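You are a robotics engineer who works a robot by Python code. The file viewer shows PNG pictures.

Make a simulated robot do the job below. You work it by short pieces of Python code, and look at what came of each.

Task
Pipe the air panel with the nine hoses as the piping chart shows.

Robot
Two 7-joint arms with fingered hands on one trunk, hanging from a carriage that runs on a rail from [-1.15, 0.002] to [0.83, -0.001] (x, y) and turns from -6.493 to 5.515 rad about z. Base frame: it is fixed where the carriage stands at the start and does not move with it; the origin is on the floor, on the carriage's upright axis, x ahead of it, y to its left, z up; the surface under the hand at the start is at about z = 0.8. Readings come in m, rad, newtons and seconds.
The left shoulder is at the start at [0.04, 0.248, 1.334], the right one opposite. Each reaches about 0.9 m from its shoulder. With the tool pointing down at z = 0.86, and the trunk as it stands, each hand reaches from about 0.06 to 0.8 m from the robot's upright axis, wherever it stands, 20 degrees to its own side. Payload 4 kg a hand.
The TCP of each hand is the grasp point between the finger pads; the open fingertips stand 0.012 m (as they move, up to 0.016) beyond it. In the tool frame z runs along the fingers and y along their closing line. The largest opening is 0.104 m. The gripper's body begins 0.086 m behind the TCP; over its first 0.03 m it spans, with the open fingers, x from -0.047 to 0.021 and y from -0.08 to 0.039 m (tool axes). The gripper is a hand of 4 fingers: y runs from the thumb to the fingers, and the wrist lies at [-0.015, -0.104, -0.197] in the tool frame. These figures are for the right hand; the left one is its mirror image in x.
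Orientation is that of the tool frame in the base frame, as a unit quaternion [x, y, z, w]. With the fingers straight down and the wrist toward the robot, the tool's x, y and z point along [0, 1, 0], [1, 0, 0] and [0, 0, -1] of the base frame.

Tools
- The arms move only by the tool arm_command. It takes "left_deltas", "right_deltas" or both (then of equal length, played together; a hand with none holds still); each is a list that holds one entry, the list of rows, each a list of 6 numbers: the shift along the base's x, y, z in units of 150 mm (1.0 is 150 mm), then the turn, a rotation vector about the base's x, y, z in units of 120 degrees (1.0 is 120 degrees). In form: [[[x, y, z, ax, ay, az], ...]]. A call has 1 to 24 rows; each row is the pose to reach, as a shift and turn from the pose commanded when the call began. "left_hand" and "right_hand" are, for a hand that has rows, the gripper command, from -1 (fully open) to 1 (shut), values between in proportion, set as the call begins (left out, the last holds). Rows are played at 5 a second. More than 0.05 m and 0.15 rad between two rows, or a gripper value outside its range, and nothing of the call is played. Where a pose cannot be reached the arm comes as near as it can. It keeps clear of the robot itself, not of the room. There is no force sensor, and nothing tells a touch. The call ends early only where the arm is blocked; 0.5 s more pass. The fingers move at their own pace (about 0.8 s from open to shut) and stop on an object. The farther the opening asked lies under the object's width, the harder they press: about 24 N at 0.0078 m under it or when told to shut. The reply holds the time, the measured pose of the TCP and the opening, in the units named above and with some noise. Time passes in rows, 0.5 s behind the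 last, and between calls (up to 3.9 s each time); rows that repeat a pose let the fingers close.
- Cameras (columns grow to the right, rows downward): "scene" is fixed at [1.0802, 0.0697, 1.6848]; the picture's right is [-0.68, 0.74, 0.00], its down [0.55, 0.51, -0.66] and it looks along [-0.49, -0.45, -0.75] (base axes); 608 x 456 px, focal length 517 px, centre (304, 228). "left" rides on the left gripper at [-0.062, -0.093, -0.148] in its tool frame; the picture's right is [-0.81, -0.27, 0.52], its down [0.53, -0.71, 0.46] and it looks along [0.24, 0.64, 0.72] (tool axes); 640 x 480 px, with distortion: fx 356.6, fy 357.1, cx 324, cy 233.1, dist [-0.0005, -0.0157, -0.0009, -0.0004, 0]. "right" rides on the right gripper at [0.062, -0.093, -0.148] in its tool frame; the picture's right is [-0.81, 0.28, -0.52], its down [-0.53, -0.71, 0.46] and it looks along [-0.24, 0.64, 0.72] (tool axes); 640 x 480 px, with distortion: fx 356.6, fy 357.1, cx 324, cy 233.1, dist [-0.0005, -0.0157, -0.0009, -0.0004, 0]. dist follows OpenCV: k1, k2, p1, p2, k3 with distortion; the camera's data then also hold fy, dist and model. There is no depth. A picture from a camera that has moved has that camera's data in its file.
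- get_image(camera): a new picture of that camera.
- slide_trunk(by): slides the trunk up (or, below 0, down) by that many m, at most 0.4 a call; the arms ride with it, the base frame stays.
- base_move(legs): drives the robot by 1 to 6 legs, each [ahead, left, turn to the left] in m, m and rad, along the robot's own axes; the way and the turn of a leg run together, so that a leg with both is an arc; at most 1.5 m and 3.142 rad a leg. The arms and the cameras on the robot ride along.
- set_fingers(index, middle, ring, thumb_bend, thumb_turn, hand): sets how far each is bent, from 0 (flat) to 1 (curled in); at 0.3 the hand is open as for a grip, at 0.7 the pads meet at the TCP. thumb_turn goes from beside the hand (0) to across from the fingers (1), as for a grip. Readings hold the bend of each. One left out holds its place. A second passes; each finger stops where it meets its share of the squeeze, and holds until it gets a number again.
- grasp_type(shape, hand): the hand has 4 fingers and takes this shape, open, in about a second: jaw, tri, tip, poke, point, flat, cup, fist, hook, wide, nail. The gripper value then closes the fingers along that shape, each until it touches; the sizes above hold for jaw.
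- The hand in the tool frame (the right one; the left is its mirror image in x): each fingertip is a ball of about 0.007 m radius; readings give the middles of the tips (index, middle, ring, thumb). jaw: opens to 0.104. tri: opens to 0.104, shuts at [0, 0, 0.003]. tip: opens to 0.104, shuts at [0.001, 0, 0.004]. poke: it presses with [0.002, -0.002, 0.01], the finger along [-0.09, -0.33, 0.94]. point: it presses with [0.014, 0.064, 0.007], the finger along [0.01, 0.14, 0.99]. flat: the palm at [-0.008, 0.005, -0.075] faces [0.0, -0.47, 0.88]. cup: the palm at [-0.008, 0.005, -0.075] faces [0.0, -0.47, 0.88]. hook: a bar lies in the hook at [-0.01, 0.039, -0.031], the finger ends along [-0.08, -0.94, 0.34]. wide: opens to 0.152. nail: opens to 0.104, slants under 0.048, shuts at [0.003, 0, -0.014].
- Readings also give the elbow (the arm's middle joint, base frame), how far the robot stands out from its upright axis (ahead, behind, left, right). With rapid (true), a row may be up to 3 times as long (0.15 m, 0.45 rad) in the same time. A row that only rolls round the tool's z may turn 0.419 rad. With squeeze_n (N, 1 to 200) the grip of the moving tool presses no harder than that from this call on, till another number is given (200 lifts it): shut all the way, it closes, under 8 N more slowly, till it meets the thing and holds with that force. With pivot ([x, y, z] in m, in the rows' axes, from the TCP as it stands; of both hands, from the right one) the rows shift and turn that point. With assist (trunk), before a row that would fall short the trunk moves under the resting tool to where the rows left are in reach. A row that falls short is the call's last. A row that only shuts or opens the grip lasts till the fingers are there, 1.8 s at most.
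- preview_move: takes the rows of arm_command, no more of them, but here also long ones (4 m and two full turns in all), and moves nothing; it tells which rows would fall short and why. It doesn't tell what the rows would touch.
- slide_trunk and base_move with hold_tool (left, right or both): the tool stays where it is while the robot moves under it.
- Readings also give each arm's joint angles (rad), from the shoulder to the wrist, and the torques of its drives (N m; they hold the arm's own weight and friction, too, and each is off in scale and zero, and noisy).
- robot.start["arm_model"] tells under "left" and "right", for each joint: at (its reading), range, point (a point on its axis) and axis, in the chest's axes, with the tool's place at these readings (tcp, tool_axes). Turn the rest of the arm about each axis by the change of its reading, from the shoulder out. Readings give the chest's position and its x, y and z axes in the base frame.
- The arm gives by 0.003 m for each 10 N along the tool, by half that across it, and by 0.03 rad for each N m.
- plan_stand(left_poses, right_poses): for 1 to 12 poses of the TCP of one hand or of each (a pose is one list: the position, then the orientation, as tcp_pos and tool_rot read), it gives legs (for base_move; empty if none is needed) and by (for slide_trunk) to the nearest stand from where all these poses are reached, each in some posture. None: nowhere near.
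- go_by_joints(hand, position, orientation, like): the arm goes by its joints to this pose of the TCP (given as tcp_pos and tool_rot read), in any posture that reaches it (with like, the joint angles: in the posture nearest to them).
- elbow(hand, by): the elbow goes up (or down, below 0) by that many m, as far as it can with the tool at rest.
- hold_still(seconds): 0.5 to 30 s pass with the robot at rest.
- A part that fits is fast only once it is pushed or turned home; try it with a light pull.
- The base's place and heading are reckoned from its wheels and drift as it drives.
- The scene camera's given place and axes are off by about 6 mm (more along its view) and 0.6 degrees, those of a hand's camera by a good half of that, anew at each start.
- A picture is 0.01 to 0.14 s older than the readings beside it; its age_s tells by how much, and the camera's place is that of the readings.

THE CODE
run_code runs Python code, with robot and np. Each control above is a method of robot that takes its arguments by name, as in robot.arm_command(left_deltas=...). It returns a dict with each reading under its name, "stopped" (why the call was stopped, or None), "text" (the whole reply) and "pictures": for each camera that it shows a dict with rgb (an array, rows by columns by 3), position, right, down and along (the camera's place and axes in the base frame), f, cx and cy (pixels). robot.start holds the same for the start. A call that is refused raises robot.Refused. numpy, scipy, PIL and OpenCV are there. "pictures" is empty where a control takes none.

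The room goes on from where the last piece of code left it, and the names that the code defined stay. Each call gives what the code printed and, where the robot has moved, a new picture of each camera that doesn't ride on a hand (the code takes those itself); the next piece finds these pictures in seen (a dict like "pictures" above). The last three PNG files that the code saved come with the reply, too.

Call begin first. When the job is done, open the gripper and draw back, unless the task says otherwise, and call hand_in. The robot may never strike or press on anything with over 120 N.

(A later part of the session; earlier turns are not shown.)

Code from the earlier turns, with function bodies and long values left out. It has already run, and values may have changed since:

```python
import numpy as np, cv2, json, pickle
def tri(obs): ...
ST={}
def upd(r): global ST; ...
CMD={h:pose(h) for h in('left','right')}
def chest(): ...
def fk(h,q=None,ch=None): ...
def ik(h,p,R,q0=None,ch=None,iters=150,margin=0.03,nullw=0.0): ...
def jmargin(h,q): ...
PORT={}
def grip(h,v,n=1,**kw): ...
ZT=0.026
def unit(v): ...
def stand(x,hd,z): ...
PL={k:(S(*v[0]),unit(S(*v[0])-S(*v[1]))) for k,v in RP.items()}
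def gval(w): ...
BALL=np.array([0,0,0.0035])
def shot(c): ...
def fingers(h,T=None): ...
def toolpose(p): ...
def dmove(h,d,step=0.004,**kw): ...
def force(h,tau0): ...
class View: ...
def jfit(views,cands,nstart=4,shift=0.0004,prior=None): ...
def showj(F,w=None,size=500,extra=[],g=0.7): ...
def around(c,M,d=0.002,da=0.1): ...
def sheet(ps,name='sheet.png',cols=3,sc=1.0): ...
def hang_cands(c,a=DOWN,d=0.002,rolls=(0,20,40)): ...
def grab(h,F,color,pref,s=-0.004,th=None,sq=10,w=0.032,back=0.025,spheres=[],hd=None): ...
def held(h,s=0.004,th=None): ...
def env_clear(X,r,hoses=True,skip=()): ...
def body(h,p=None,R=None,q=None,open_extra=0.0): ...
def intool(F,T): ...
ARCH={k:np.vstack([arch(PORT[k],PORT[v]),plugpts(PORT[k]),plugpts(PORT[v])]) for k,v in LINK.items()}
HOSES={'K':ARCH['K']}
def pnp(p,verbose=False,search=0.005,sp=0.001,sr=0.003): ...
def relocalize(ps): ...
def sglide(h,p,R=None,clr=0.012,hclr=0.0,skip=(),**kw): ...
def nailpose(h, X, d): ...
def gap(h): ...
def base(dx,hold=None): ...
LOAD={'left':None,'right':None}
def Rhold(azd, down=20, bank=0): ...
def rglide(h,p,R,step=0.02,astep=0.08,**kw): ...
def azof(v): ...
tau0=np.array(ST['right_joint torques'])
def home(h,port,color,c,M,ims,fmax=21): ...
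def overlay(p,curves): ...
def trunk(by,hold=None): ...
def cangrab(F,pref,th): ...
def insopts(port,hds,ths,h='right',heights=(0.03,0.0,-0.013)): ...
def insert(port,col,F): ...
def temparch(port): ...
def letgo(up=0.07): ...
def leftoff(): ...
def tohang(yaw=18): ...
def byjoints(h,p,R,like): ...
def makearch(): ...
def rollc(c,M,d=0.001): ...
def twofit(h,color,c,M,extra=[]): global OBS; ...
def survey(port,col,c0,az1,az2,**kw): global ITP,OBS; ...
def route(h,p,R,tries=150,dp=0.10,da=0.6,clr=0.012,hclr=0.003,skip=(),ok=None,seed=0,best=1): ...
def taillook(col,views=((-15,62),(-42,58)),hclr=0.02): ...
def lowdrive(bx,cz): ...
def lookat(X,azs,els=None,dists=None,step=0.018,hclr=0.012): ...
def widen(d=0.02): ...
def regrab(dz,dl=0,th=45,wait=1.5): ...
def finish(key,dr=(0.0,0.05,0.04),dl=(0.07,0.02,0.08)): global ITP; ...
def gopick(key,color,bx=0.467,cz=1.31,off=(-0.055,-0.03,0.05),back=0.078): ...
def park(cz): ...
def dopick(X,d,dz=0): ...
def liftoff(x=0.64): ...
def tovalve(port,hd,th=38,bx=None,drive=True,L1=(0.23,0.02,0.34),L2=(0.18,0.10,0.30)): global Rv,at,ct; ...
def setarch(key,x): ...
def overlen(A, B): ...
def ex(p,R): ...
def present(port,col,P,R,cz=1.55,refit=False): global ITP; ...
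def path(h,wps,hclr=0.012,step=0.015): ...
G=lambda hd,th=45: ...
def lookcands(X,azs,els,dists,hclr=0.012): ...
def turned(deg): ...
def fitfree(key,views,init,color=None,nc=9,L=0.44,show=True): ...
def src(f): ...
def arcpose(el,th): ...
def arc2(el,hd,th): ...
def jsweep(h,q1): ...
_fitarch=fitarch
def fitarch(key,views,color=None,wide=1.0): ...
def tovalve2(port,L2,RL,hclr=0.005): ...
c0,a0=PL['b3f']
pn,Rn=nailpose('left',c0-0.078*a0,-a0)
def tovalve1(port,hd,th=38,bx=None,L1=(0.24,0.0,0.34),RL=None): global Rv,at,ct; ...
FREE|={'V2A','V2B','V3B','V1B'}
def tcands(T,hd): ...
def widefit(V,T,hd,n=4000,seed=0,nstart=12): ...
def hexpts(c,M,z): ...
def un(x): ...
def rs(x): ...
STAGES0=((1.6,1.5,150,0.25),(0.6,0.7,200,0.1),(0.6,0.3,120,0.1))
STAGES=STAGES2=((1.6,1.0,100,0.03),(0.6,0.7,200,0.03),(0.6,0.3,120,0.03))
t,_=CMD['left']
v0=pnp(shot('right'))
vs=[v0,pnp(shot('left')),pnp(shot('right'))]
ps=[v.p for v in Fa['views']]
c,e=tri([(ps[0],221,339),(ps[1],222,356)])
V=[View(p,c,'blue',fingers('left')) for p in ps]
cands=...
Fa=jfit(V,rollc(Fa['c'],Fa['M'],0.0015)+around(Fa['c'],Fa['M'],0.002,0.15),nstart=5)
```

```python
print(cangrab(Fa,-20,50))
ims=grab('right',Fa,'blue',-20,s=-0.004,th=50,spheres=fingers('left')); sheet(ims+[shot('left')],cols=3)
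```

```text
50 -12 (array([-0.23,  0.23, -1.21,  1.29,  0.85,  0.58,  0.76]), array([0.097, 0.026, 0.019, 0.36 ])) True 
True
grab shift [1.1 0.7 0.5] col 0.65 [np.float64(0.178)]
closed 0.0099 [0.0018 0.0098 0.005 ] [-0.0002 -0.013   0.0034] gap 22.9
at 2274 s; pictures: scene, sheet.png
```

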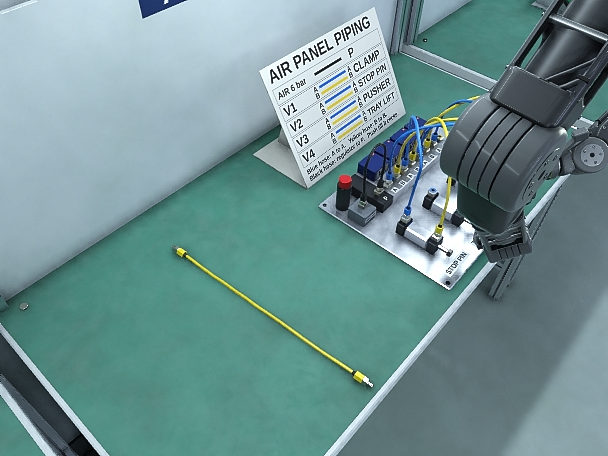

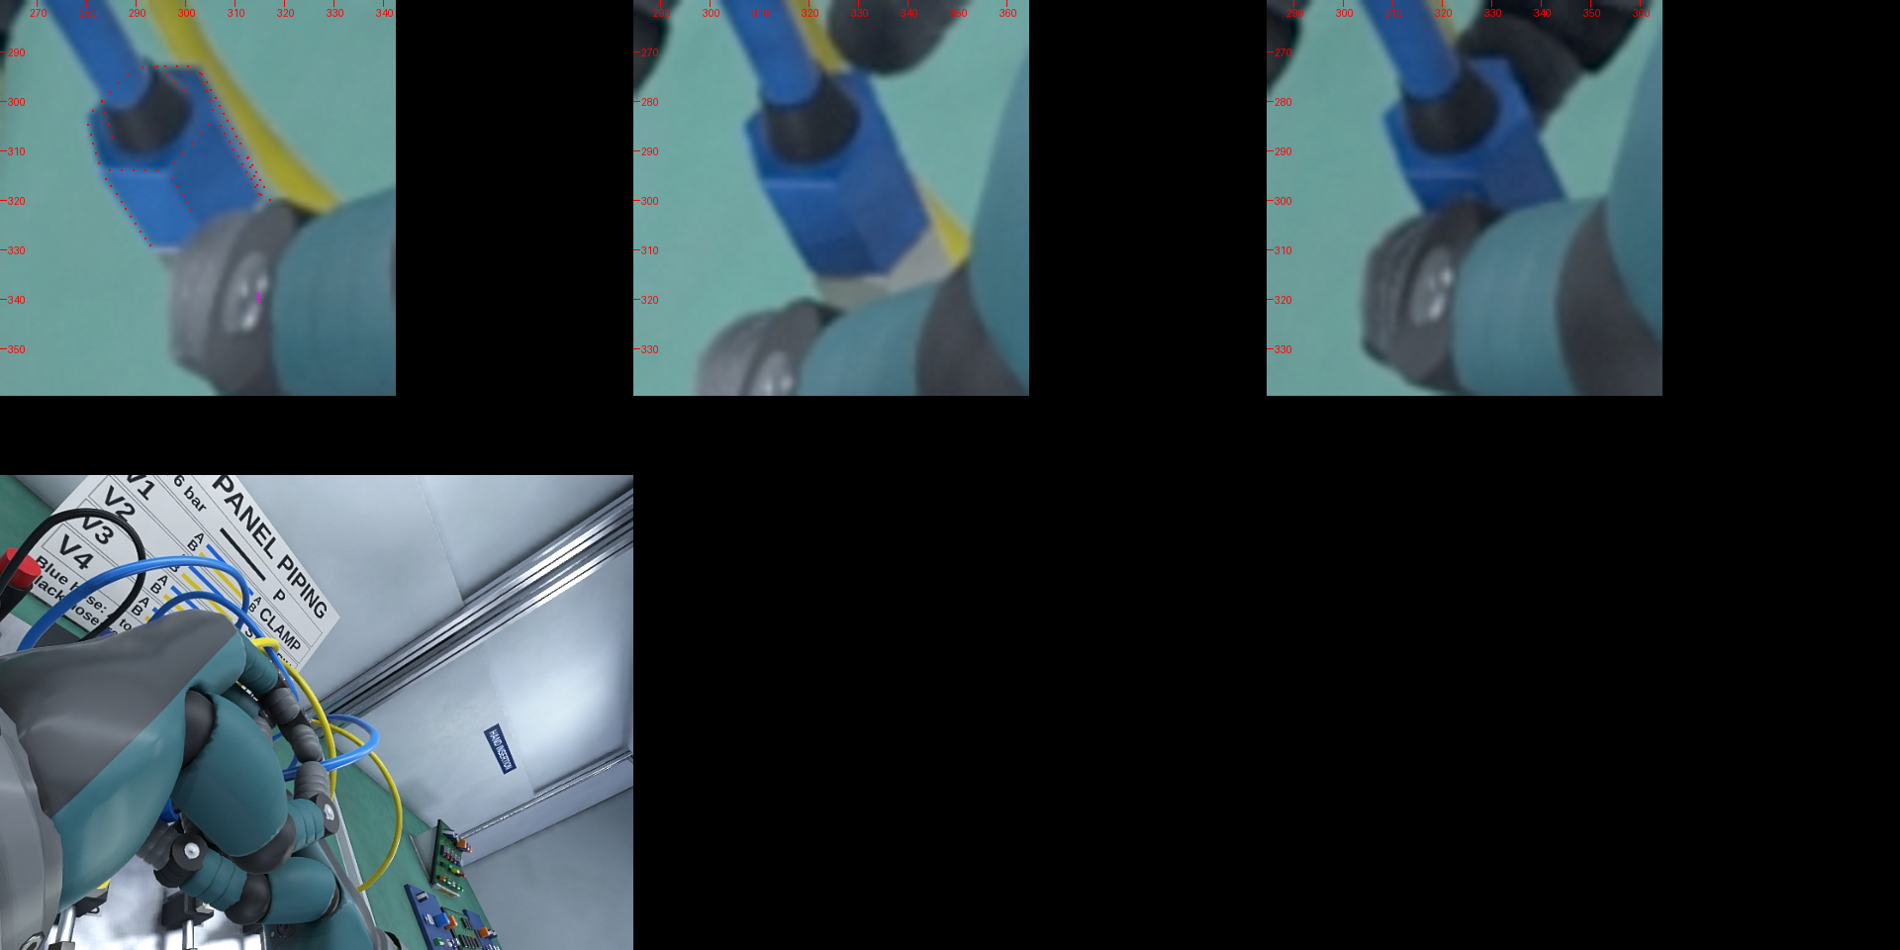

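```python
TMP=HOSES.pop('tmp')[:49]; leftoff()
t,R=CMD['left']; sglide('left',t+[0.10,0.0,0.02],R,hclr=0.015); print(CMD['left'][0],ST['left_joint angles'])
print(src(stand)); 
ct,at=held('right',0.005,50); Rc=G(-80,50); pT=PORT['TA']+[0,0,ZT]-Rc.apply(ct); cc,CC=chest()
for bx in (0.136,0.22,0.28,0.34,0.40):
    for cz in (1.45,1.50,1.55):
        ch=(np.array([bx,cc[1],cz]),CC); q,e=ik('right',pT,Rc,np.array([-0.5,-0.1,-1.0,1.3,1.4,1.1,0.3]),ch=ch,nullw=0.1); P=fk('right',q,ch)[2]
        print(bx,cz,q.round(2),round(e,4),jmargin('right',q).min().round(2),'elbow',P[3].round(2))
```

```text
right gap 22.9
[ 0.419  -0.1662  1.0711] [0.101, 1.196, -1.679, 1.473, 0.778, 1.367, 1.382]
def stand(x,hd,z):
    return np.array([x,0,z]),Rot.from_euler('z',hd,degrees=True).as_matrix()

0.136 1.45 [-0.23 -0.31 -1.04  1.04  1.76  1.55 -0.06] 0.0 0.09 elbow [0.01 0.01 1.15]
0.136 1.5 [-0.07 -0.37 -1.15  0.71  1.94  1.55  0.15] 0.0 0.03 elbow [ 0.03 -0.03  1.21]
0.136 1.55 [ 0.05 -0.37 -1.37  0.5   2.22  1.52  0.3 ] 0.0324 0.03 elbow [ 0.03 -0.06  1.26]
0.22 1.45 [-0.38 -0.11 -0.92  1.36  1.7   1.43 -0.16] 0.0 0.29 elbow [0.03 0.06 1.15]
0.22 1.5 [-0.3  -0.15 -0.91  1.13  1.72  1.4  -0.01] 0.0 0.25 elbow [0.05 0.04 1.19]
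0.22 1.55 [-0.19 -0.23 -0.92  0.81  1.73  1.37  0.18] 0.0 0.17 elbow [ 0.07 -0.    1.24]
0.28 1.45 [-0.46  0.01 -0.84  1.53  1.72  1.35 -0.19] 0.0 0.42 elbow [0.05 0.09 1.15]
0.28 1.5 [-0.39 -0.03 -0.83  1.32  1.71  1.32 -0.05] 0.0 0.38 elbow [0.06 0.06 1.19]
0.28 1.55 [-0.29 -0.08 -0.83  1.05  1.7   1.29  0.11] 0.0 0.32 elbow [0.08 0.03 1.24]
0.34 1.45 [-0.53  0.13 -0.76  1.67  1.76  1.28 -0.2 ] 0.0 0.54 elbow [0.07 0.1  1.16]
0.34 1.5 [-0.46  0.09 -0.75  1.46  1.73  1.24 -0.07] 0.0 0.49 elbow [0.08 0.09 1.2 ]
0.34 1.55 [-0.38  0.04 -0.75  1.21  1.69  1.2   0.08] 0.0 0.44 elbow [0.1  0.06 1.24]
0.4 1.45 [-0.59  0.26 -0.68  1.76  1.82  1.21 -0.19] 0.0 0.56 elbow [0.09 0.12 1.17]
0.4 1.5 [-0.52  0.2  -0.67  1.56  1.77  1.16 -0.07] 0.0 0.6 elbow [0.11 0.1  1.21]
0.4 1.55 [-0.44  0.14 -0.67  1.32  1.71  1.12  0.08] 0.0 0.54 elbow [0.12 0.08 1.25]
at 2279 s; pictures: scene
```

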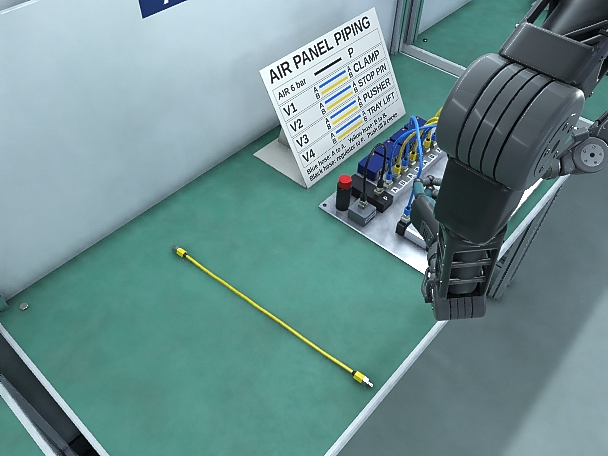

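```python
print(ST['left_elbow'],ST['right_joint angles'])
X_,r=body('left'); print([env_clear(X_+[s*0.2,0,-0.05],r)[0].min().round(3) for s in(0,0.5,1)])
trunk(-0.05,'right'); print(CMD['left'][0])
base(0.34-ST['chest position'][0],'right'); print(gap('right'),CMD['right'][0],CMD['left'][0],ST['right_joint angles'],ST['left_elbow'])
a=shot('right'); sheet([a,shot('left')],cols=2)
```

```text
[0.6752, -0.0484, 1.402] [-0.234, 0.22, -1.213, 1.279, 0.836, 0.586, 0.77]
[np.float64(0.159), np.float64(0.159), np.float64(0.159)]
trunk [0.135, 0.0002, 1.5006] None
[ 0.4177 -0.1679  1.0209]
base [0.3418, -0.0008, 1.5007] [0.3454, -0.002, -1.57]
23.2 [ 0.3014 -0.1664  0.9872] [ 0.6246 -0.1694  1.021 ] [-0.339, 0.81, -1.133, 1.735, 0.815, 0.646, 0.967] [0.8784, -0.0565, 1.3546]
at 2286 s; pictures: scene, sheet.png
```

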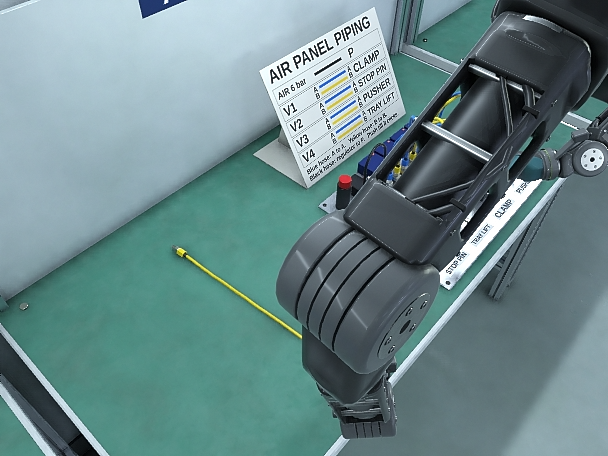

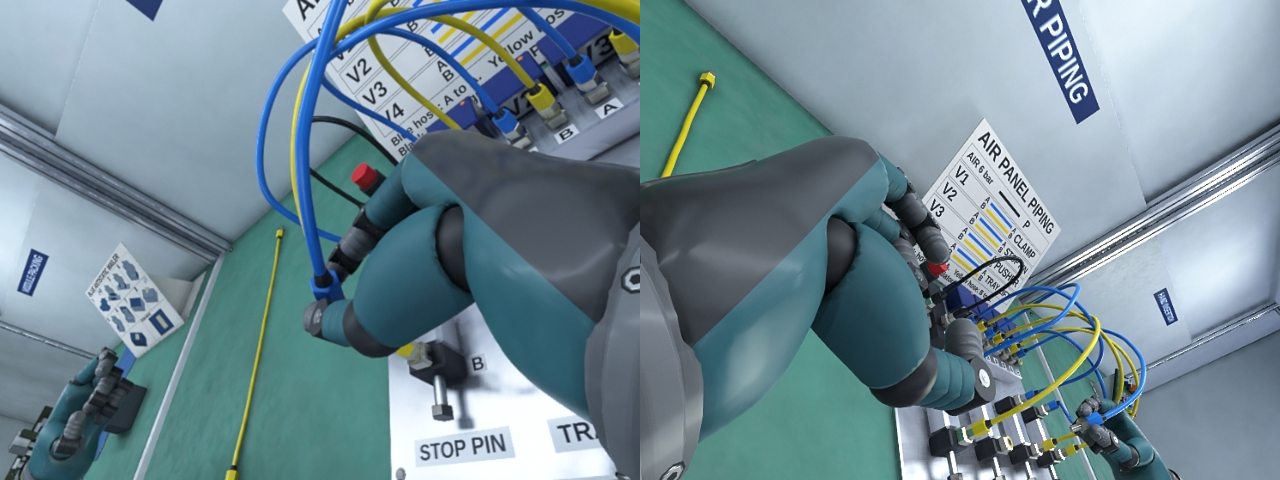

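```python
path('right',[([0.275,-0.165,0.975],G(-45,55)),([0.245,-0.185,0.955],G(-80,50))]); print(gap('right'),ST['right_joint angles'])
a=shot('right'); b=shot('left'); relocalize([a,b]); a=pnp(a); b=pnp(b)
sheet([overlay(x,[HOSES[k][:49:2] for k in HOSES if k[0]=='V']) for x in (a,b)],cols=2)
```

```text
path (array([-0.73,  0.16, -0.81,  1.72,  1.59,  1.33, -0.09]), array([0.089, 0.04 , 0.283, 0.336]))
24.7 [-0.752, 0.138, -0.784, 1.723, 1.566, 1.304, -0.087]
reloc 12 [ 1.6 -0.7  0.7] rms 0.25
reloc 12 [ 0.  -0.   0.1] rms 0.25
at 2293 s; pictures: scene, sheet.png
```

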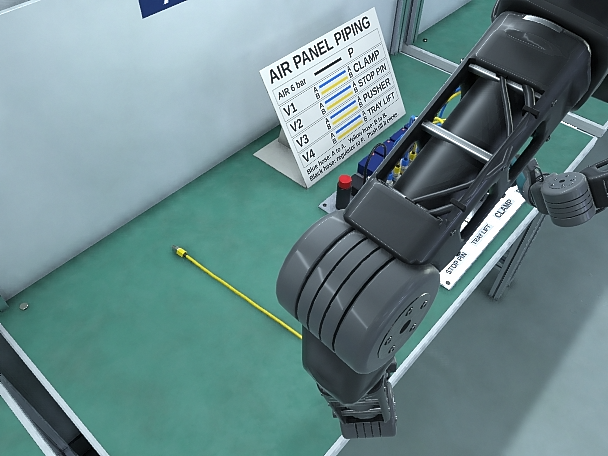

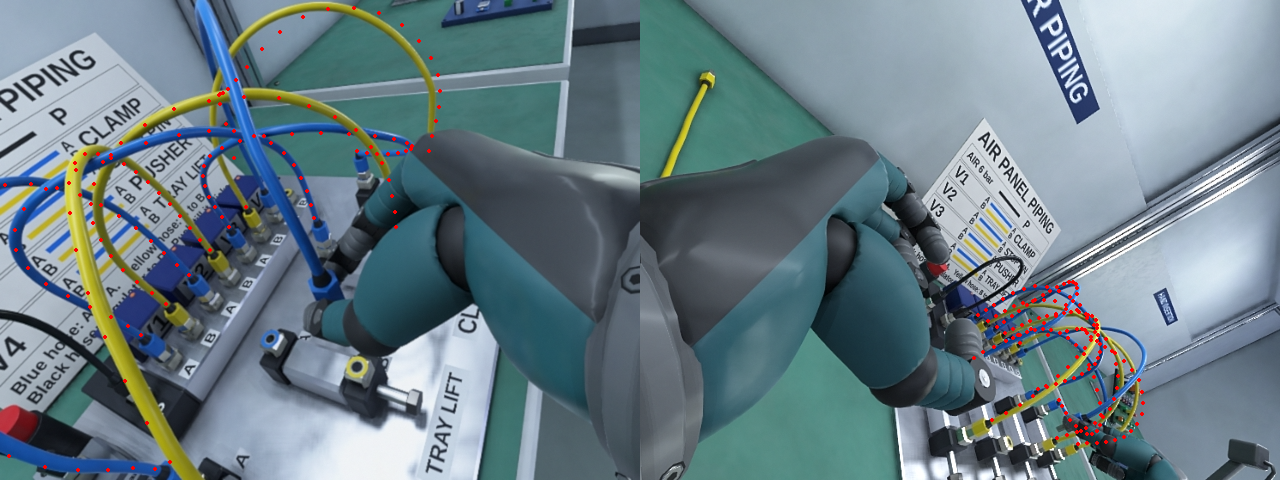

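```python
c0=PORT['TA']+[0,0,0.015+ZT]; pT=c0-Rc.apply(ct)
path('right',[(pT+[0,0.045,0.022],Rc)],hclr=0.004,step=0.008); a=shot('right'); print(gap('right'))
path('right',[(pT+[0,0.0,0.005],Rc),(pT,Rc)],hclr=0.004,step=0.008); b=shot('right'); print(gap('right'),ST['right_joint angles'])
sheet([a,b,shot('left')],cols=2)
YMIN=-1; X=PORT['TA']+[0,0,0.015]
for a_ in (-55,-45,-35,-25,-15,-5,5,15,25):
    cs=lookcands(X,[a_],(14,20,27,34),(0.26,0.30,0.34)); print(a_,[(round(float(c_[0]),2),c_[1].round(2).tolist(),c_[3]) for c_ in cs[:1]])
```

```text
path (array([-0.62,  0.13, -0.76,  1.63,  1.66,  1.27, -0.1 ]), array([0.064, 0.04 , 0.269, 0.468]))
23.4
path (array([-0.49,  0.1 , -0.75,  1.52,  1.73,  1.24, -0.11]), array([0.038, 0.034, 0.257, 0.503]))
23.4 [-0.492, 0.098, -0.74, 1.515, 1.721, 1.239, -0.103]
-55 [(1.99, [0.28, -0.38, 1.0], (-55, 20, 0.3, (500, 400), 40, np.float64(0.05), np.float64(0.013)))]
-45 [(1.11, [0.27, -0.43, 0.93], (-45, 20, 0.3, (500, 400), -20, np.float64(0.0), np.float64(0.04)))]
-35 [(1.01, [0.3, -0.42, 0.93], (-35, 20, 0.3, (500, 400), -20, np.float64(0.0), np.float64(0.033)))]
-25 [(1.08, [0.32, -0.41, 0.93], (-25, 20, 0.3, (500, 400), -20, np.float64(0.0), np.float64(0.019)))]
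-15 [(1.19, [0.42, -0.32, 0.89], (-15, 27, 0.34, (470, 330), -100, np.float64(0.0), np.float64(0.031)))]
-5 [(1.0, [0.42, -0.37, 0.89], (-5, 20, 0.34, (500, 400), -60, np.float64(0.0), np.float64(0.013)))]
5 [(1.11, [0.43, -0.33, 0.87], (5, 14, 0.34, (500, 400), -60, np.float64(0.6), np.float64(0.034)))]
15 [(0.4, [0.42, -0.3, 0.9], (15, 14, 0.34, (420, 420), -60, np.float64(0.0), np.float64(0.052)))]
25 [(0.31, [0.4, -0.29, 0.86], (25, 14, 0.3, (500, 400), -60, np.float64(0.0), np.float64(0.031)))]
at 2299 s; pictures: scene, sheet.png
```

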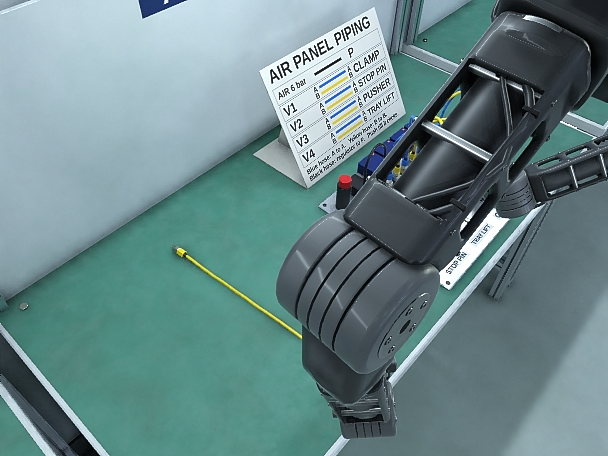

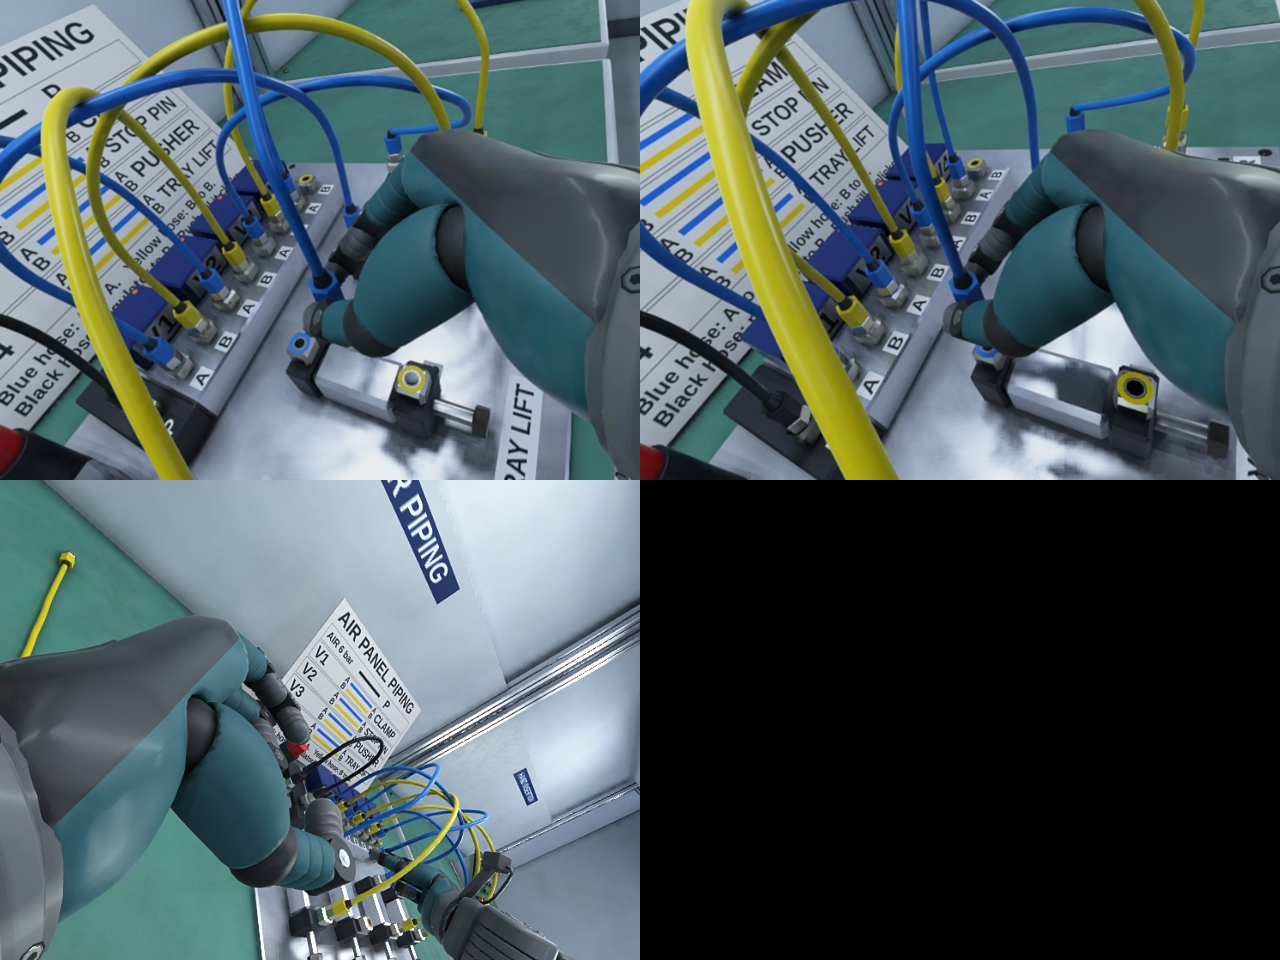

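```python
STAGES=((1.6,1.5,150,0.1),(0.6,0.7,200,0.03),(0.6,0.3,120,0.03))
Fj=survey('TA','blue',c0,[20,18],[-15,-13],els=(14,20,27),dists=(0.31,0.34,0.36)); print(ST['left_joint angles'])
```

```text
route left 0 [0.023 0.039 0.14  0.704] [ 0.11  0.47 -1.43  0.92  0.84  1.    1.21]
look (20, 14, 0.31, (500, 400), -60, np.float64(0.0), np.float64(0.039)) 0.33 [ 0.412 -0.295  0.863]
pnp 2 d [ 0.8 -0.6  0.6 -4.5 -1.6  0.6] rms 0.07
route left 0 [0.013 0.021 0.149 0.619] [ 0.66  0.48 -1.95  0.82  0.48  0.81  2.08]
look (-15, 20, 0.36, (500, 400), -80, np.float64(0.0), np.float64(0.03)) 1.0 [ 0.432 -0.381  0.872]
pnp 4 d [-0.3  0.   0.4 -1.4  1.2  1.5] rms 0.08
pnp 10 d [-0.2 -0.8 -0.6  0.7 -3.9  2.1] rms 0.07
[-2.1  0.  20.2] [-0.013 -0.057 -0.998] [0.185 0.182 0.165] in tool [-0.8 -0.2  0.8] [-0.73  0.02  0.68] 23.8 49.6
[0.709, 0.463, -2.075, 0.815, 0.627, 0.841, 2.028]
at 2308 s; pictures: scene, sheet.png
```

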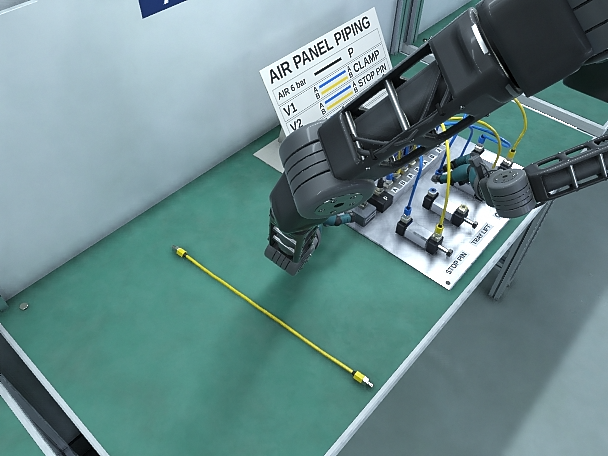

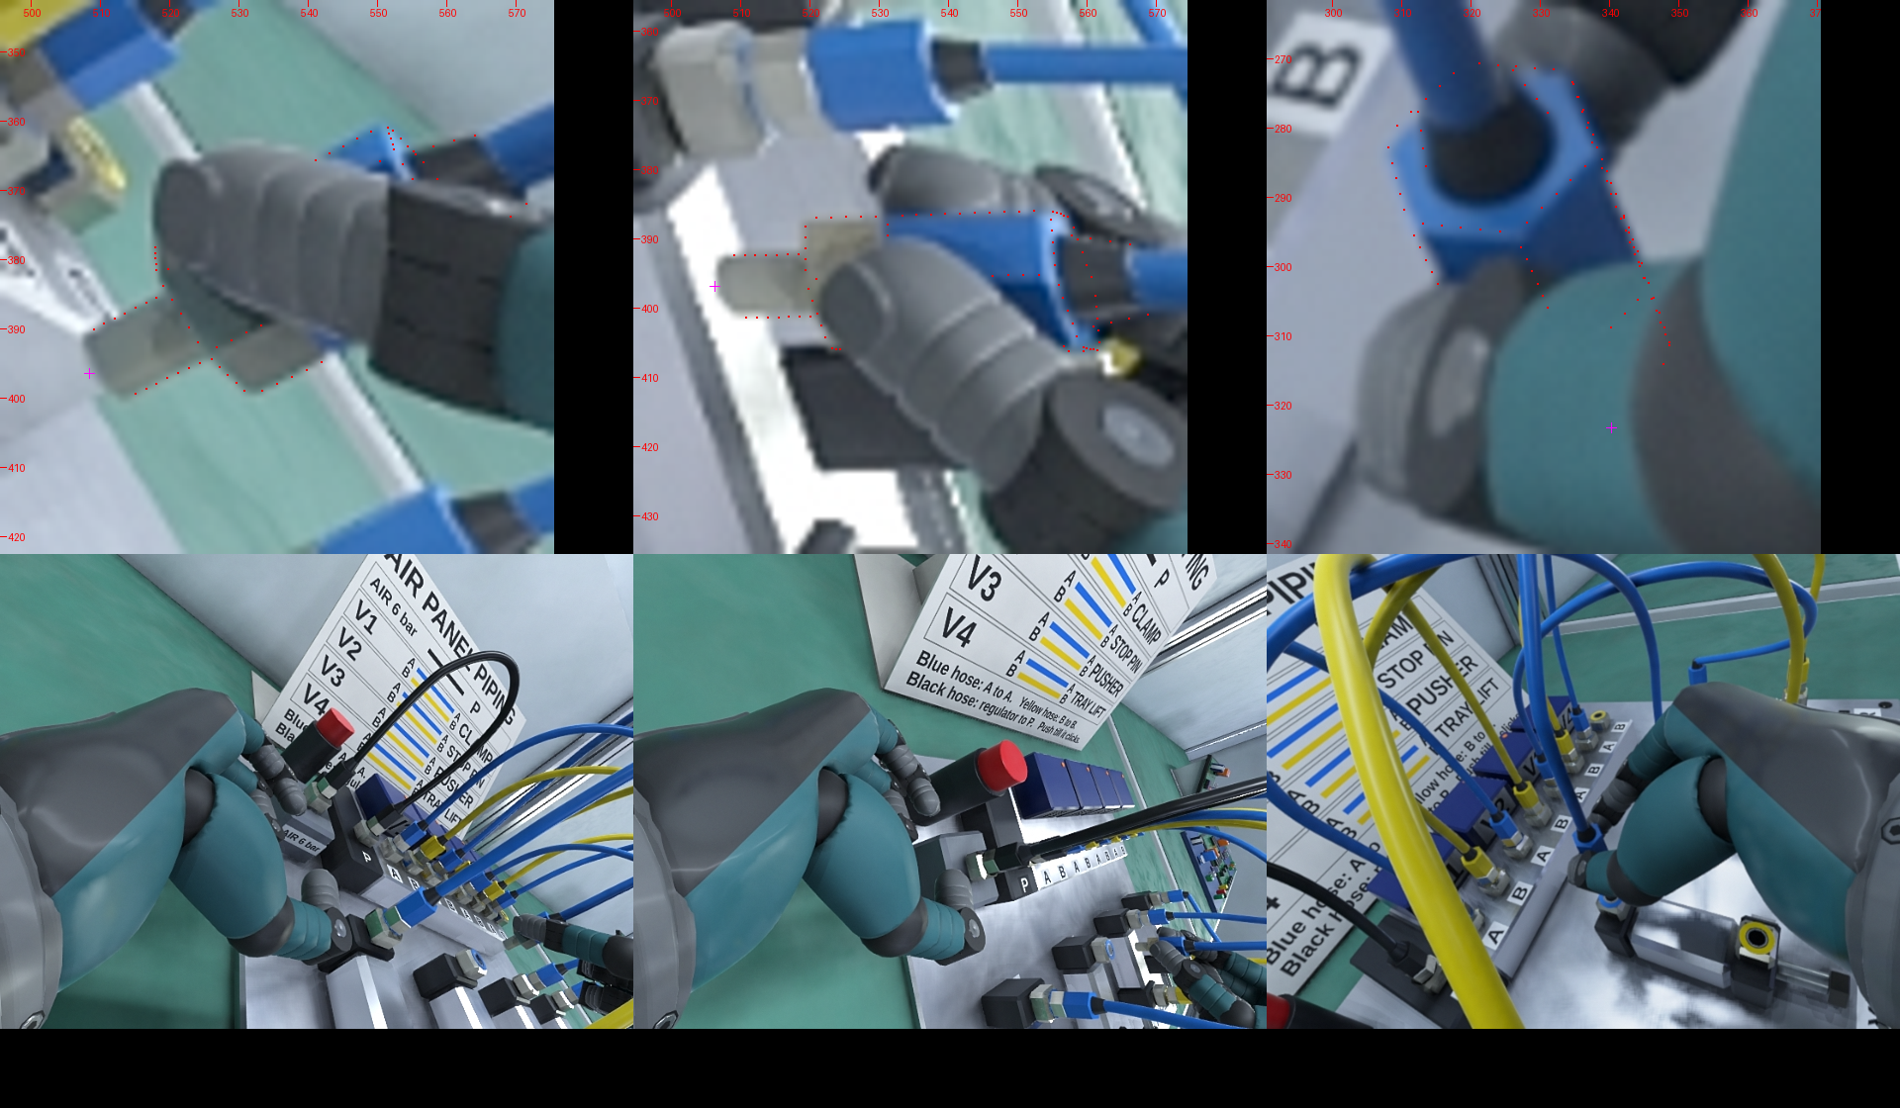

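```python
STAGES=STAGES2
c,M,ok=insert('TA','blue',Fj); print(ok)
```

```text
aligned [-1.1 -0.3  5.3] [-0.012  0.004 -1.   ]
servo [0.3 0.7 4.6] [ 0.003  0.002 -1.   ] [0.175 0.172] in tool [-0.6 -0.1  0.8] [-0.73  0.02  0.68] 23.2
servo [ 0.4 -1.4  3.8] [ 0.003 -0.003 -1.   ] [0.181 0.176] in tool [-0.5 -0.   0.8] [-0.73  0.02  0.68] 23.2
servo [-0.5  0.9  3. ] [-0.012  0.004 -1.   ] [0.185 0.174] in tool [-0.9  0.2  1.1] [-0.74  0.03  0.68] 23.2
servo [0.7 0.5 3.5] [ 0.002  0.002 -1.   ] [0.176 0.177] in tool [-0.7 -0.   0.8] [-0.73  0.02  0.68] 23.2
servo [-0.1 -0.1  3.4] [-0.001 -0.001 -1.   ] [0.183 0.175] in tool [-0.7 -0.1  0.7] [-0.73  0.02  0.68] 23.2
nom 2.0 depth 2.1 lat 0.6 a [ 0.04 -0.   -1.  ] F [-0.2 -0.5 -0.8] gap 23.2 sc 0.19
nom 4.0 depth 3.6 lat -0.1 a [ 0.04  0.   -1.  ] F [-0.9 -1.1  1.5] gap 23.2 sc 0.20
nom 7.0 depth 5.2 lat 0.5 a [ 0.06  0.05 -1.  ] F [-0.6 -0.8  4.5] gap 23.3 sc 0.19
nom 10.0 depth 7.2 lat 0.7 a [ 0.07  0.05 -1.  ] F [-0.5 -0.6  7.4] gap 23.3 sc 0.18
home depth 8.1 a [-0.02  0.07 -1.  ] F [ 0.1  0.2 12. ] gap 22.7 sc 0.20
home depth 8.4 a [ 0.02  0.08 -1.  ] F [-0.2  1.  16.8] gap 23.3 sc 0.18
home depth 6.5 a [-0.04  0.1  -0.99] F [-1.1  1.9 16.9] gap 22.1 sc 0.15
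home depth 8.3 a [-0.02  0.08 -1.  ] F [-0.4 -0.4 13. ] gap 23.8 sc 0.19
home depth 8.5 a [-0.02  0.07 -1.  ] F [ 0.2  2.1 15.7] gap 23.8 sc 0.18
home depth 8.7 a [-0.01  0.08 -1.  ] F [-0.2  0.7 17.4] gap 22.5 sc 0.19
home depth 8.8 a [-0.03  0.07 -1.  ] F [-1.5  0.5 21.7] gap 23.9 sc 0.18
home depth 8.7 a [-0.04  0.07 -1.  ] F [-0.8 -0.2 21.8] gap 22.4 sc 0.19
home depth 8.9 a [-0.01  0.07 -1.  ] F [-0.4 -0.2 22.5] gap 22.4 sc 0.20
holds False
False
at 2320 s; pictures: scene, sheet.png
```

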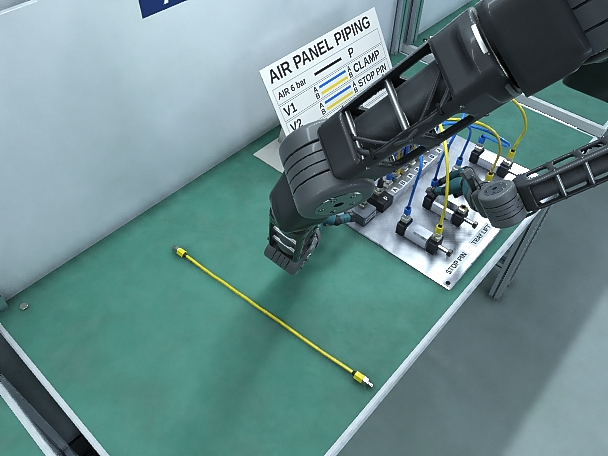

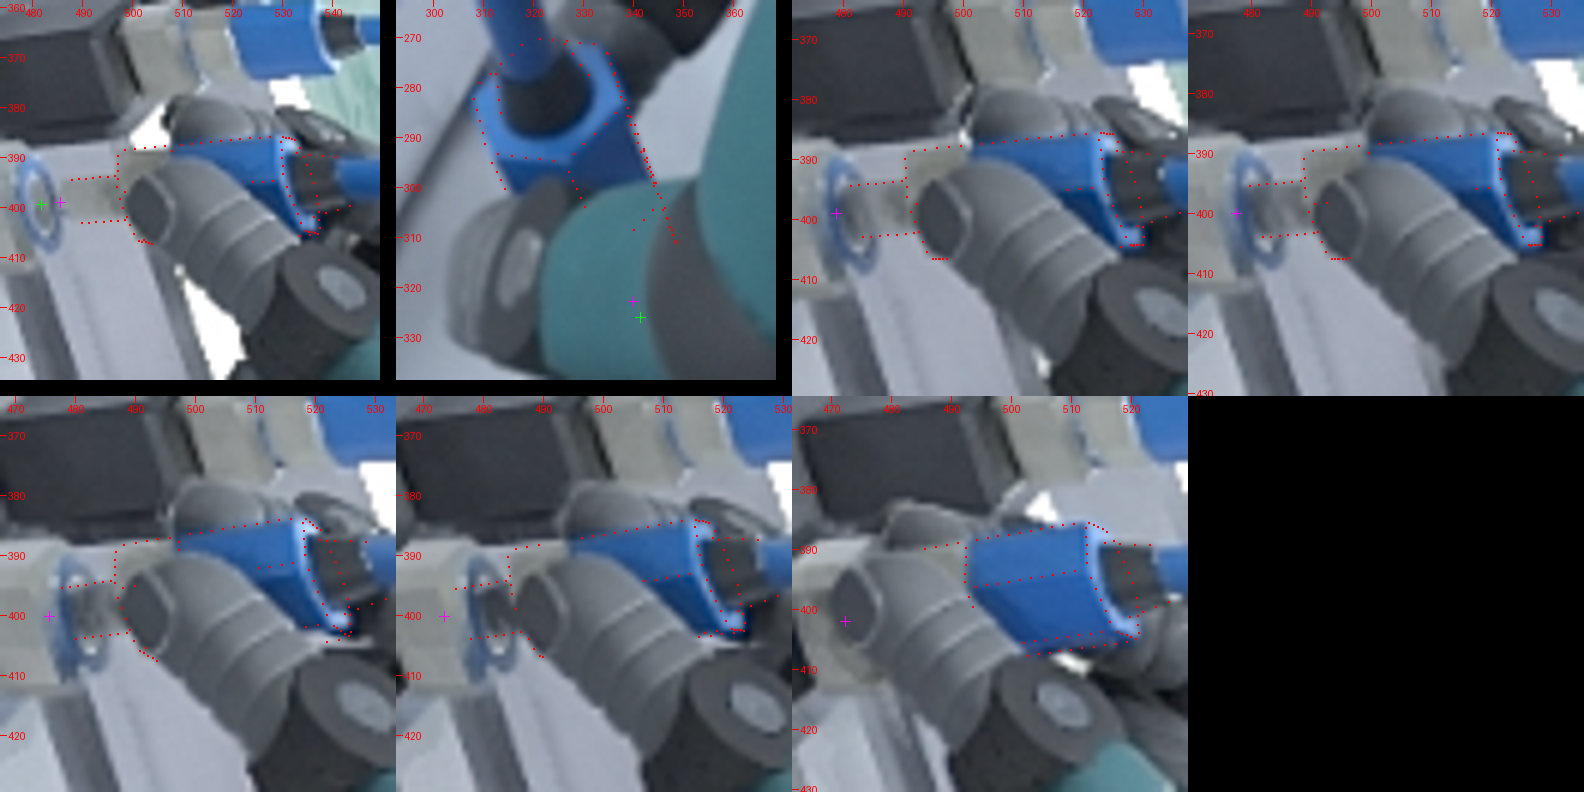

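```python
for k in range(5):
    Fo=force('right',tau0); print(Fo.round(1))
    if Fo[2]<5: break
    dmove('right',[0,0,min(0.003,Fo[2]*0.00025)])
grip('right',gval(0.030),n=4,squeeze_n=10); print(gap('right'))
dmove('right',[0,0,0.012]); upd(robot.hold_still(seconds=0.5))
ITP=None; vl=pnp(shot('left')); vr=pnp(shot('right')); T=toolpose(vr); OBS=vl
F=jfit([View(x,c,'blue',fingers('right',T)) for x in(vl,vr)],around(c,M,0.0015,0.07),nstart=4); it=intool(F,T)
print(((F['tip']-PORT['TA'])*1000).round(1),F['a'].round(3),round(azof(F['cd'])%60),np.round(F['each'],3),'in tool',(it[0]*1000).round(1),it[1][:,2].round(2),BALL)
sheet(showj(F,w=76,size=600,extra=[PORT['TA']]),cols=2)
```

```text
[-0.4 -0.2 22.5]
[ 0.4 -1.2 17.7]
[ 0.9 -3.3  8.2]
[ 1.1 -3.2  4.1]
45.6
[-0.9 -1.5 -8.3] [-0.001 -0.047 -0.999] 38 [0.183 0.208] in tool [ 3.9 -0.7  1.6] [-0.7   0.03  0.71] [0.     0.     0.0035]
at 2325 s; pictures: scene, sheet.png
```

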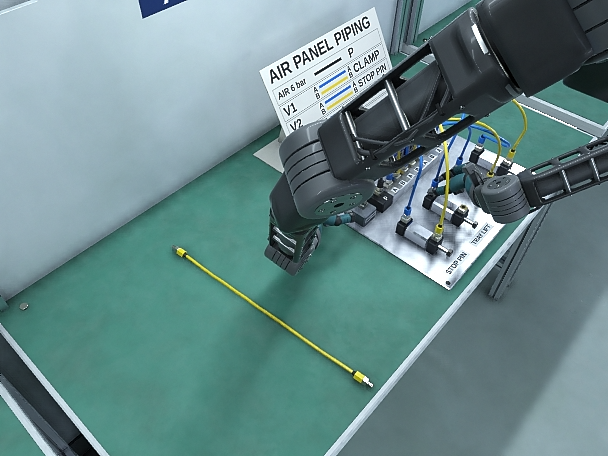

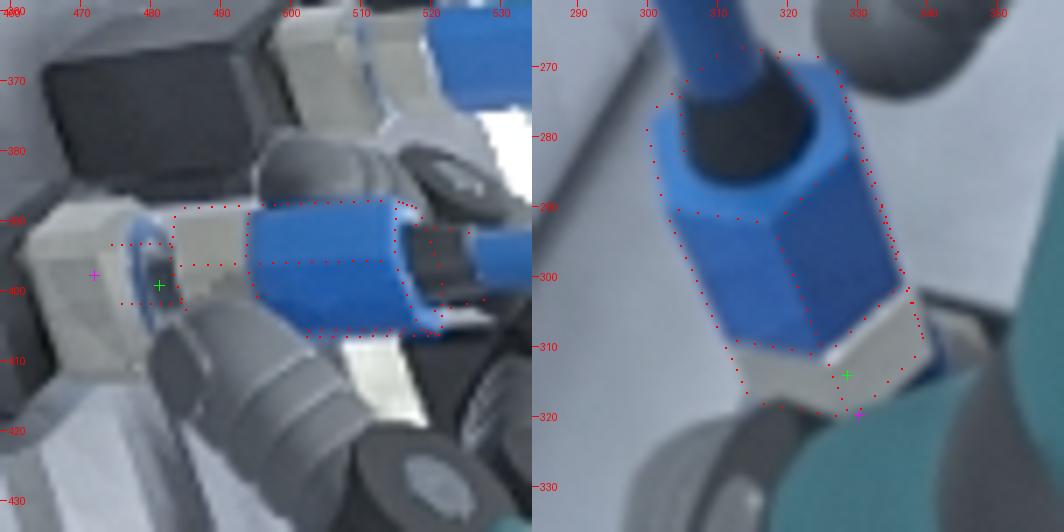

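```python
d=T[1].apply(it[0]-np.array([-0.0030,0,0.0066])); print(d*1000); dmove('right',d); upd(robot.hold_still(seconds=0.5))
F=twofit('right','blue',F['c'],F['M']); it=intool(F,F['T']); print('in tool',(it[0]*1000).round(1),it[1][:,2].round(2))
d=F['T'][1].apply(it[0]-np.array([-0.0030,0,0.0066]))
if np.linalg.norm(d)>0.0012: dmove('right',d*0.8)
tau0=np.array(ST['right_joint torques'])
grip('right',1.0,n=4,squeeze_n=10); F=twofit('right','blue',F['c'],F['M']); it=intool(F,F['T']); print('closed',gap('right'),((F['tip']-PORT['TA'])*1000).round(1),F['a'].round(3),'in tool',(it[0]*1000).round(1),force('right',tau0).round(1))
ims=showj(F,w=66,size=400)
c,M,ok=home('right','TA','blue',F['c'],F['M'],ims); sheet(ims,cols=4)
```

```text
[ 0.719  -0.966   8.5042]
in tool [-2.8 -0.4  6.3] [-0.71  0.02  0.71]
closed 23.8 [-0.3  0.3 -8.3] [ 0.029 -0.    -1.   ] in tool [-3.2  0.4  5.8] [ 1.5  0.3 -0.3]
home depth 7.7 a [-0.02  0.02 -1.  ] F [ 0.3 -0.2  4.1] gap 23.2 sc 0.19
home depth 8.1 a [-0.02  0.07 -1.  ] F [-0.2  0.4 10. ] gap 23.2 sc 0.19
home depth 8.4 a [-0.01  0.07 -1.  ] F [-0.8  2.7 14.2] gap 22.6 sc 0.18
home depth 12.1 a [ 0.02 -0.06 -1.  ] F [ 1.8  1.9 10.9] gap 21.9 sc 0.16
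pull [ 1.9 -2.1 -6.4] depth 13.5
holds True
at 2333 s; pictures: scene, sheet.png
```

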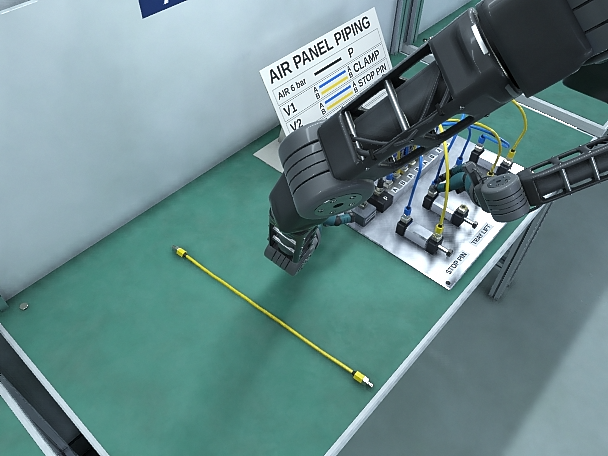

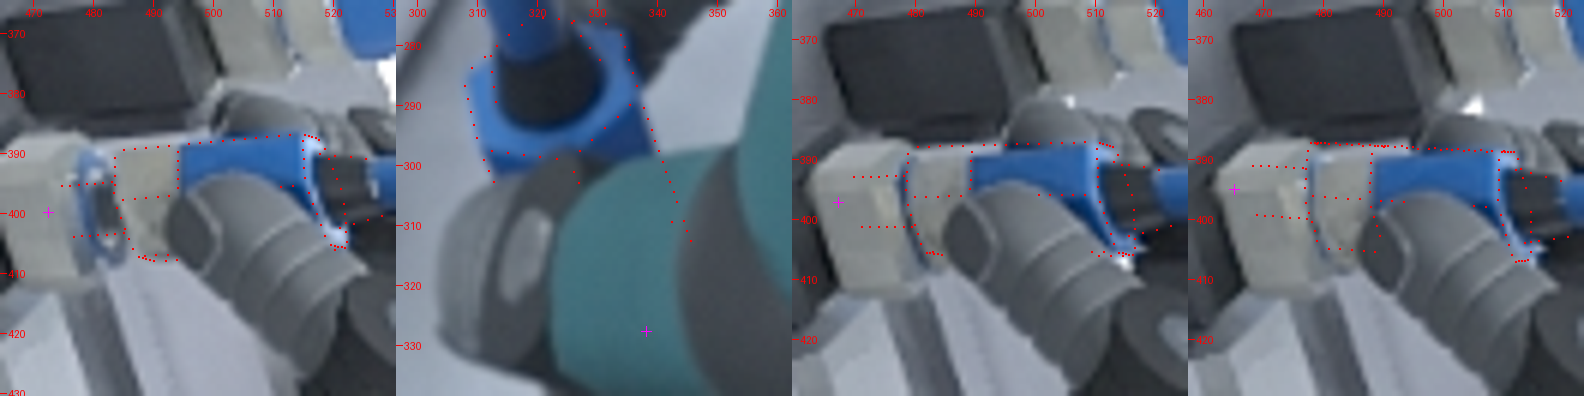

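```python
grip('right',gval(0.026),n=3,squeeze_n=10); ITP=None
t,R=CMD['right']; path('right',[(t+[-0.004,0.025,0.008],R),(t+[-0.008,0.07,0.025],R)],hclr=0.004,step=0.012); v1=pnp(shot('right')); l1=pnp(shot('left'))
path('right',[(t+[-0.01,0.14,0.08],R)],hclr=0.01,step=0.02); grip('right',gval(0.032)); v2=pnp(shot('right'))
t,R=CMD['left']; rglide('left',t+[0.06,0.05,0.10],R,hclr=0.015,dp=0.03,da=0.2); l2=pnp(shot('left'))
H=ARCH['V4A']; init=[H[0],[0.10,-0.365,0.96],[0.13,-0.335,1.03],[0.18,-0.285,1.06],[0.225,-0.255,1.03],[0.24,-0.265,0.96],H[48]]
vs=[v1,v2,l1,l2]; fitfree('V4A',vs,init,L=0.44); FREE.add('V4A'); print(HOSES['V4A'][:49:6].round(3))
for k in ('V1B','V3B'): fitfree(k,vs,HOSES[k][:49:6],L=0.44); print(HOSES[k][:49:8].round(3).tolist())
sheet([overlay(x,[HOSES[k][:49:2] for k in ('V4A','V1B','V3B')]) for x in vs],cols=2)
```

```text
path (array([-0.62,  0.16, -0.79,  1.59,  1.72,  1.28, -0.07]), array([0.024, 0.041, 0.203, 0.504]))
path (array([-0.78,  0.27, -0.89,  1.78,  1.66,  1.41, -0.06]), array([0.056, 0.054, 0.253, 0.372]))
route left 0 [0.043 0.041 0.289 0.541] [ 0.78  0.95 -1.94  1.47  0.42  0.63  2.01]
V4A 336
[[ 0.091 -0.376  0.888]
 [ 0.09  -0.371  0.942]
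 [ 0.095 -0.359  0.996]
 [ 0.121 -0.327  1.037]
 [ 0.161 -0.297  1.055]
 [ 0.205 -0.275  1.039]
 [ 0.232 -0.271  0.996]
 [ 0.242 -0.276  0.945]
 [ 0.241 -0.279  0.89 ]]
V1B 326
[[0.253, -0.374, 0.888], [0.265, -0.365, 0.961], [0.246, -0.339, 1.022], [0.21, -0.279, 1.035], [0.162, -0.229, 1.014], [0.134, -0.2, 0.962], [0.131, -0.2, 0.89]]
V3B 317
[[0.124, -0.375, 0.888], [0.131, -0.363, 0.965], [0.118, -0.326, 1.026], [0.086, -0.269, 1.046], [0.047, -0.219, 1.017], [0.025, -0.194, 0.958], [0.021, -0.202, 0.89]]
at 2343 s; pictures: scene, sheet.png
```

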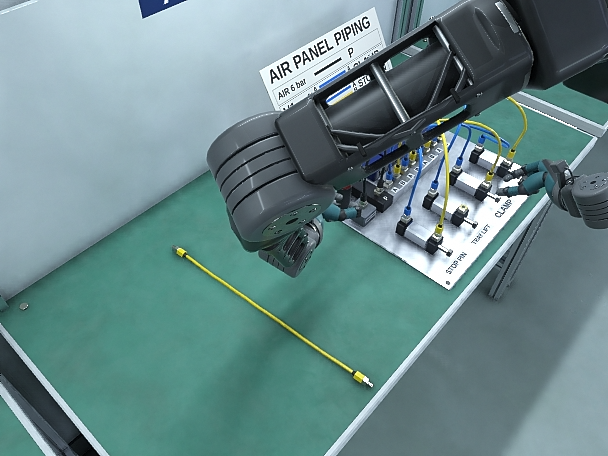

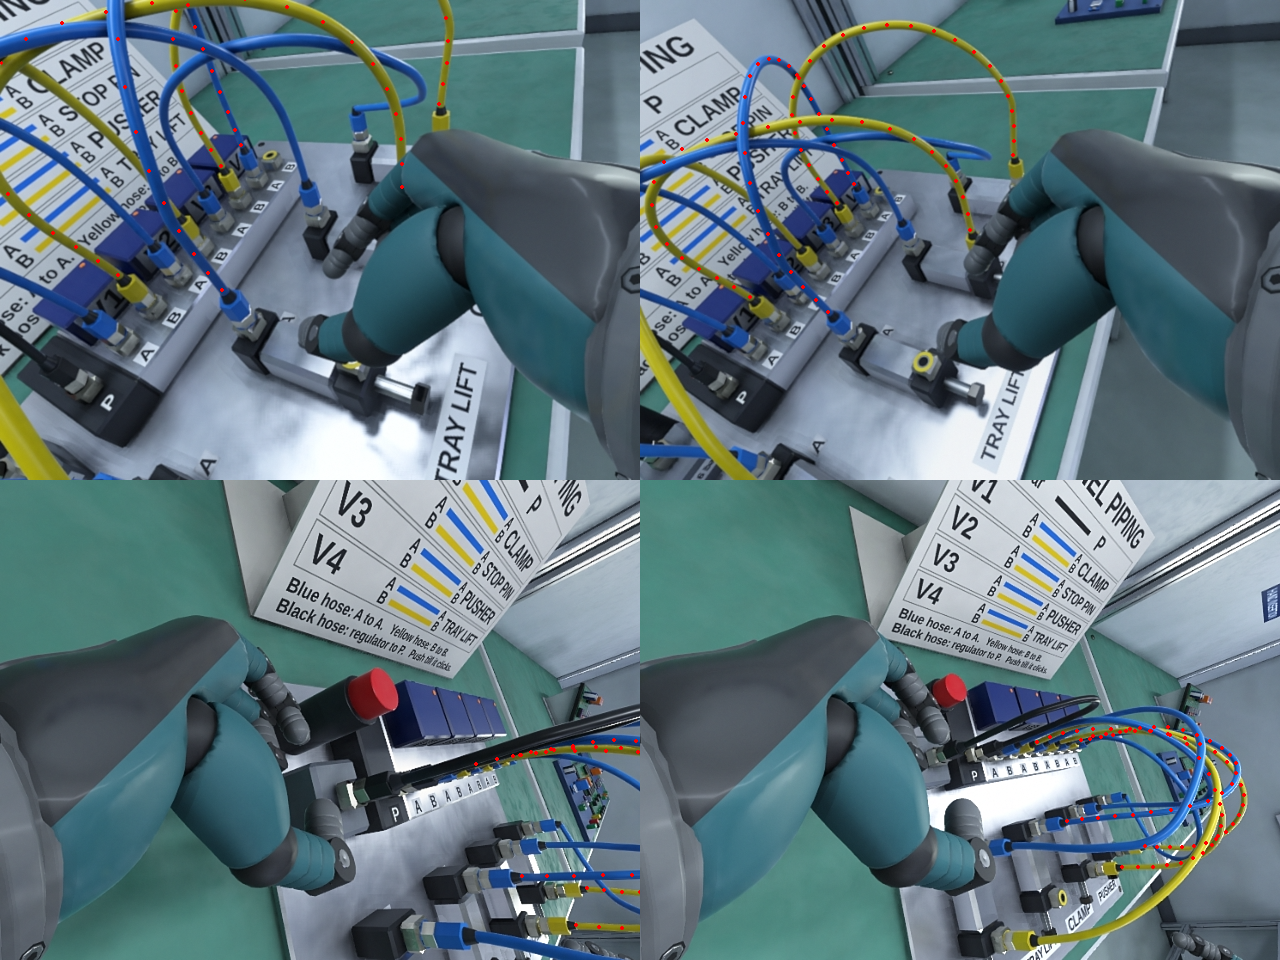

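```python
rglide('right',[0.21,-0.13,1.08],G(-70,50),hclr=0.02,dp=0.03,da=0.2,step=0.025)
rglide('right',[0.26,-0.30,1.19],G(-30,52),hclr=0.03,step=0.03,astep=0.12)
rglide('right',[0.33,-0.46,1.24],G(0,55),hclr=0.03,step=0.03,astep=0.12); print(ST['right_joint angles'])
c0,a0=PL['y1f']; pn,Rn=nailpose('left',c0-0.078*a0,-a0); print(c0,a0,pn)
rglide('left',[0.57,-0.42,1.17],Rn,step=0.03,astep=0.12,hclr=0.03,tries=300); print(ST['left_joint angles'],ST['left_elbow'])
```

```text
route right 0 [0.133 0.083 0.299 0.299] [-0.84  0.6  -1.06  2.21  1.62  1.52 -0.24]
Traceback (most recent call last):
  File "code318", line 2, in <module>
    rglide('right',[0.26,-0.30,1.19],G(-30,52),hclr=0.03,step=0.03,astep=0.12)
    ~~~~~~^^^^^^^^^^^^^^^^^^^^^^^^^^^^^^^^^^^^^^^^^^^^^^^^^^^^^^^^^^^^^^^^^^^^
  File "code101", line 26, in rglide
    for w in route(h,p,R,**kw): glide(**{h:w},step=step,astep=astep,verbose=False)
             ~~~~~^^^^^^^^^^^^
  File "code177", line 18, in route
    raise RuntimeError(f'no route {why}')
RuntimeError: no route {'ik': 150}
at 2345 s; pictures: scene
```

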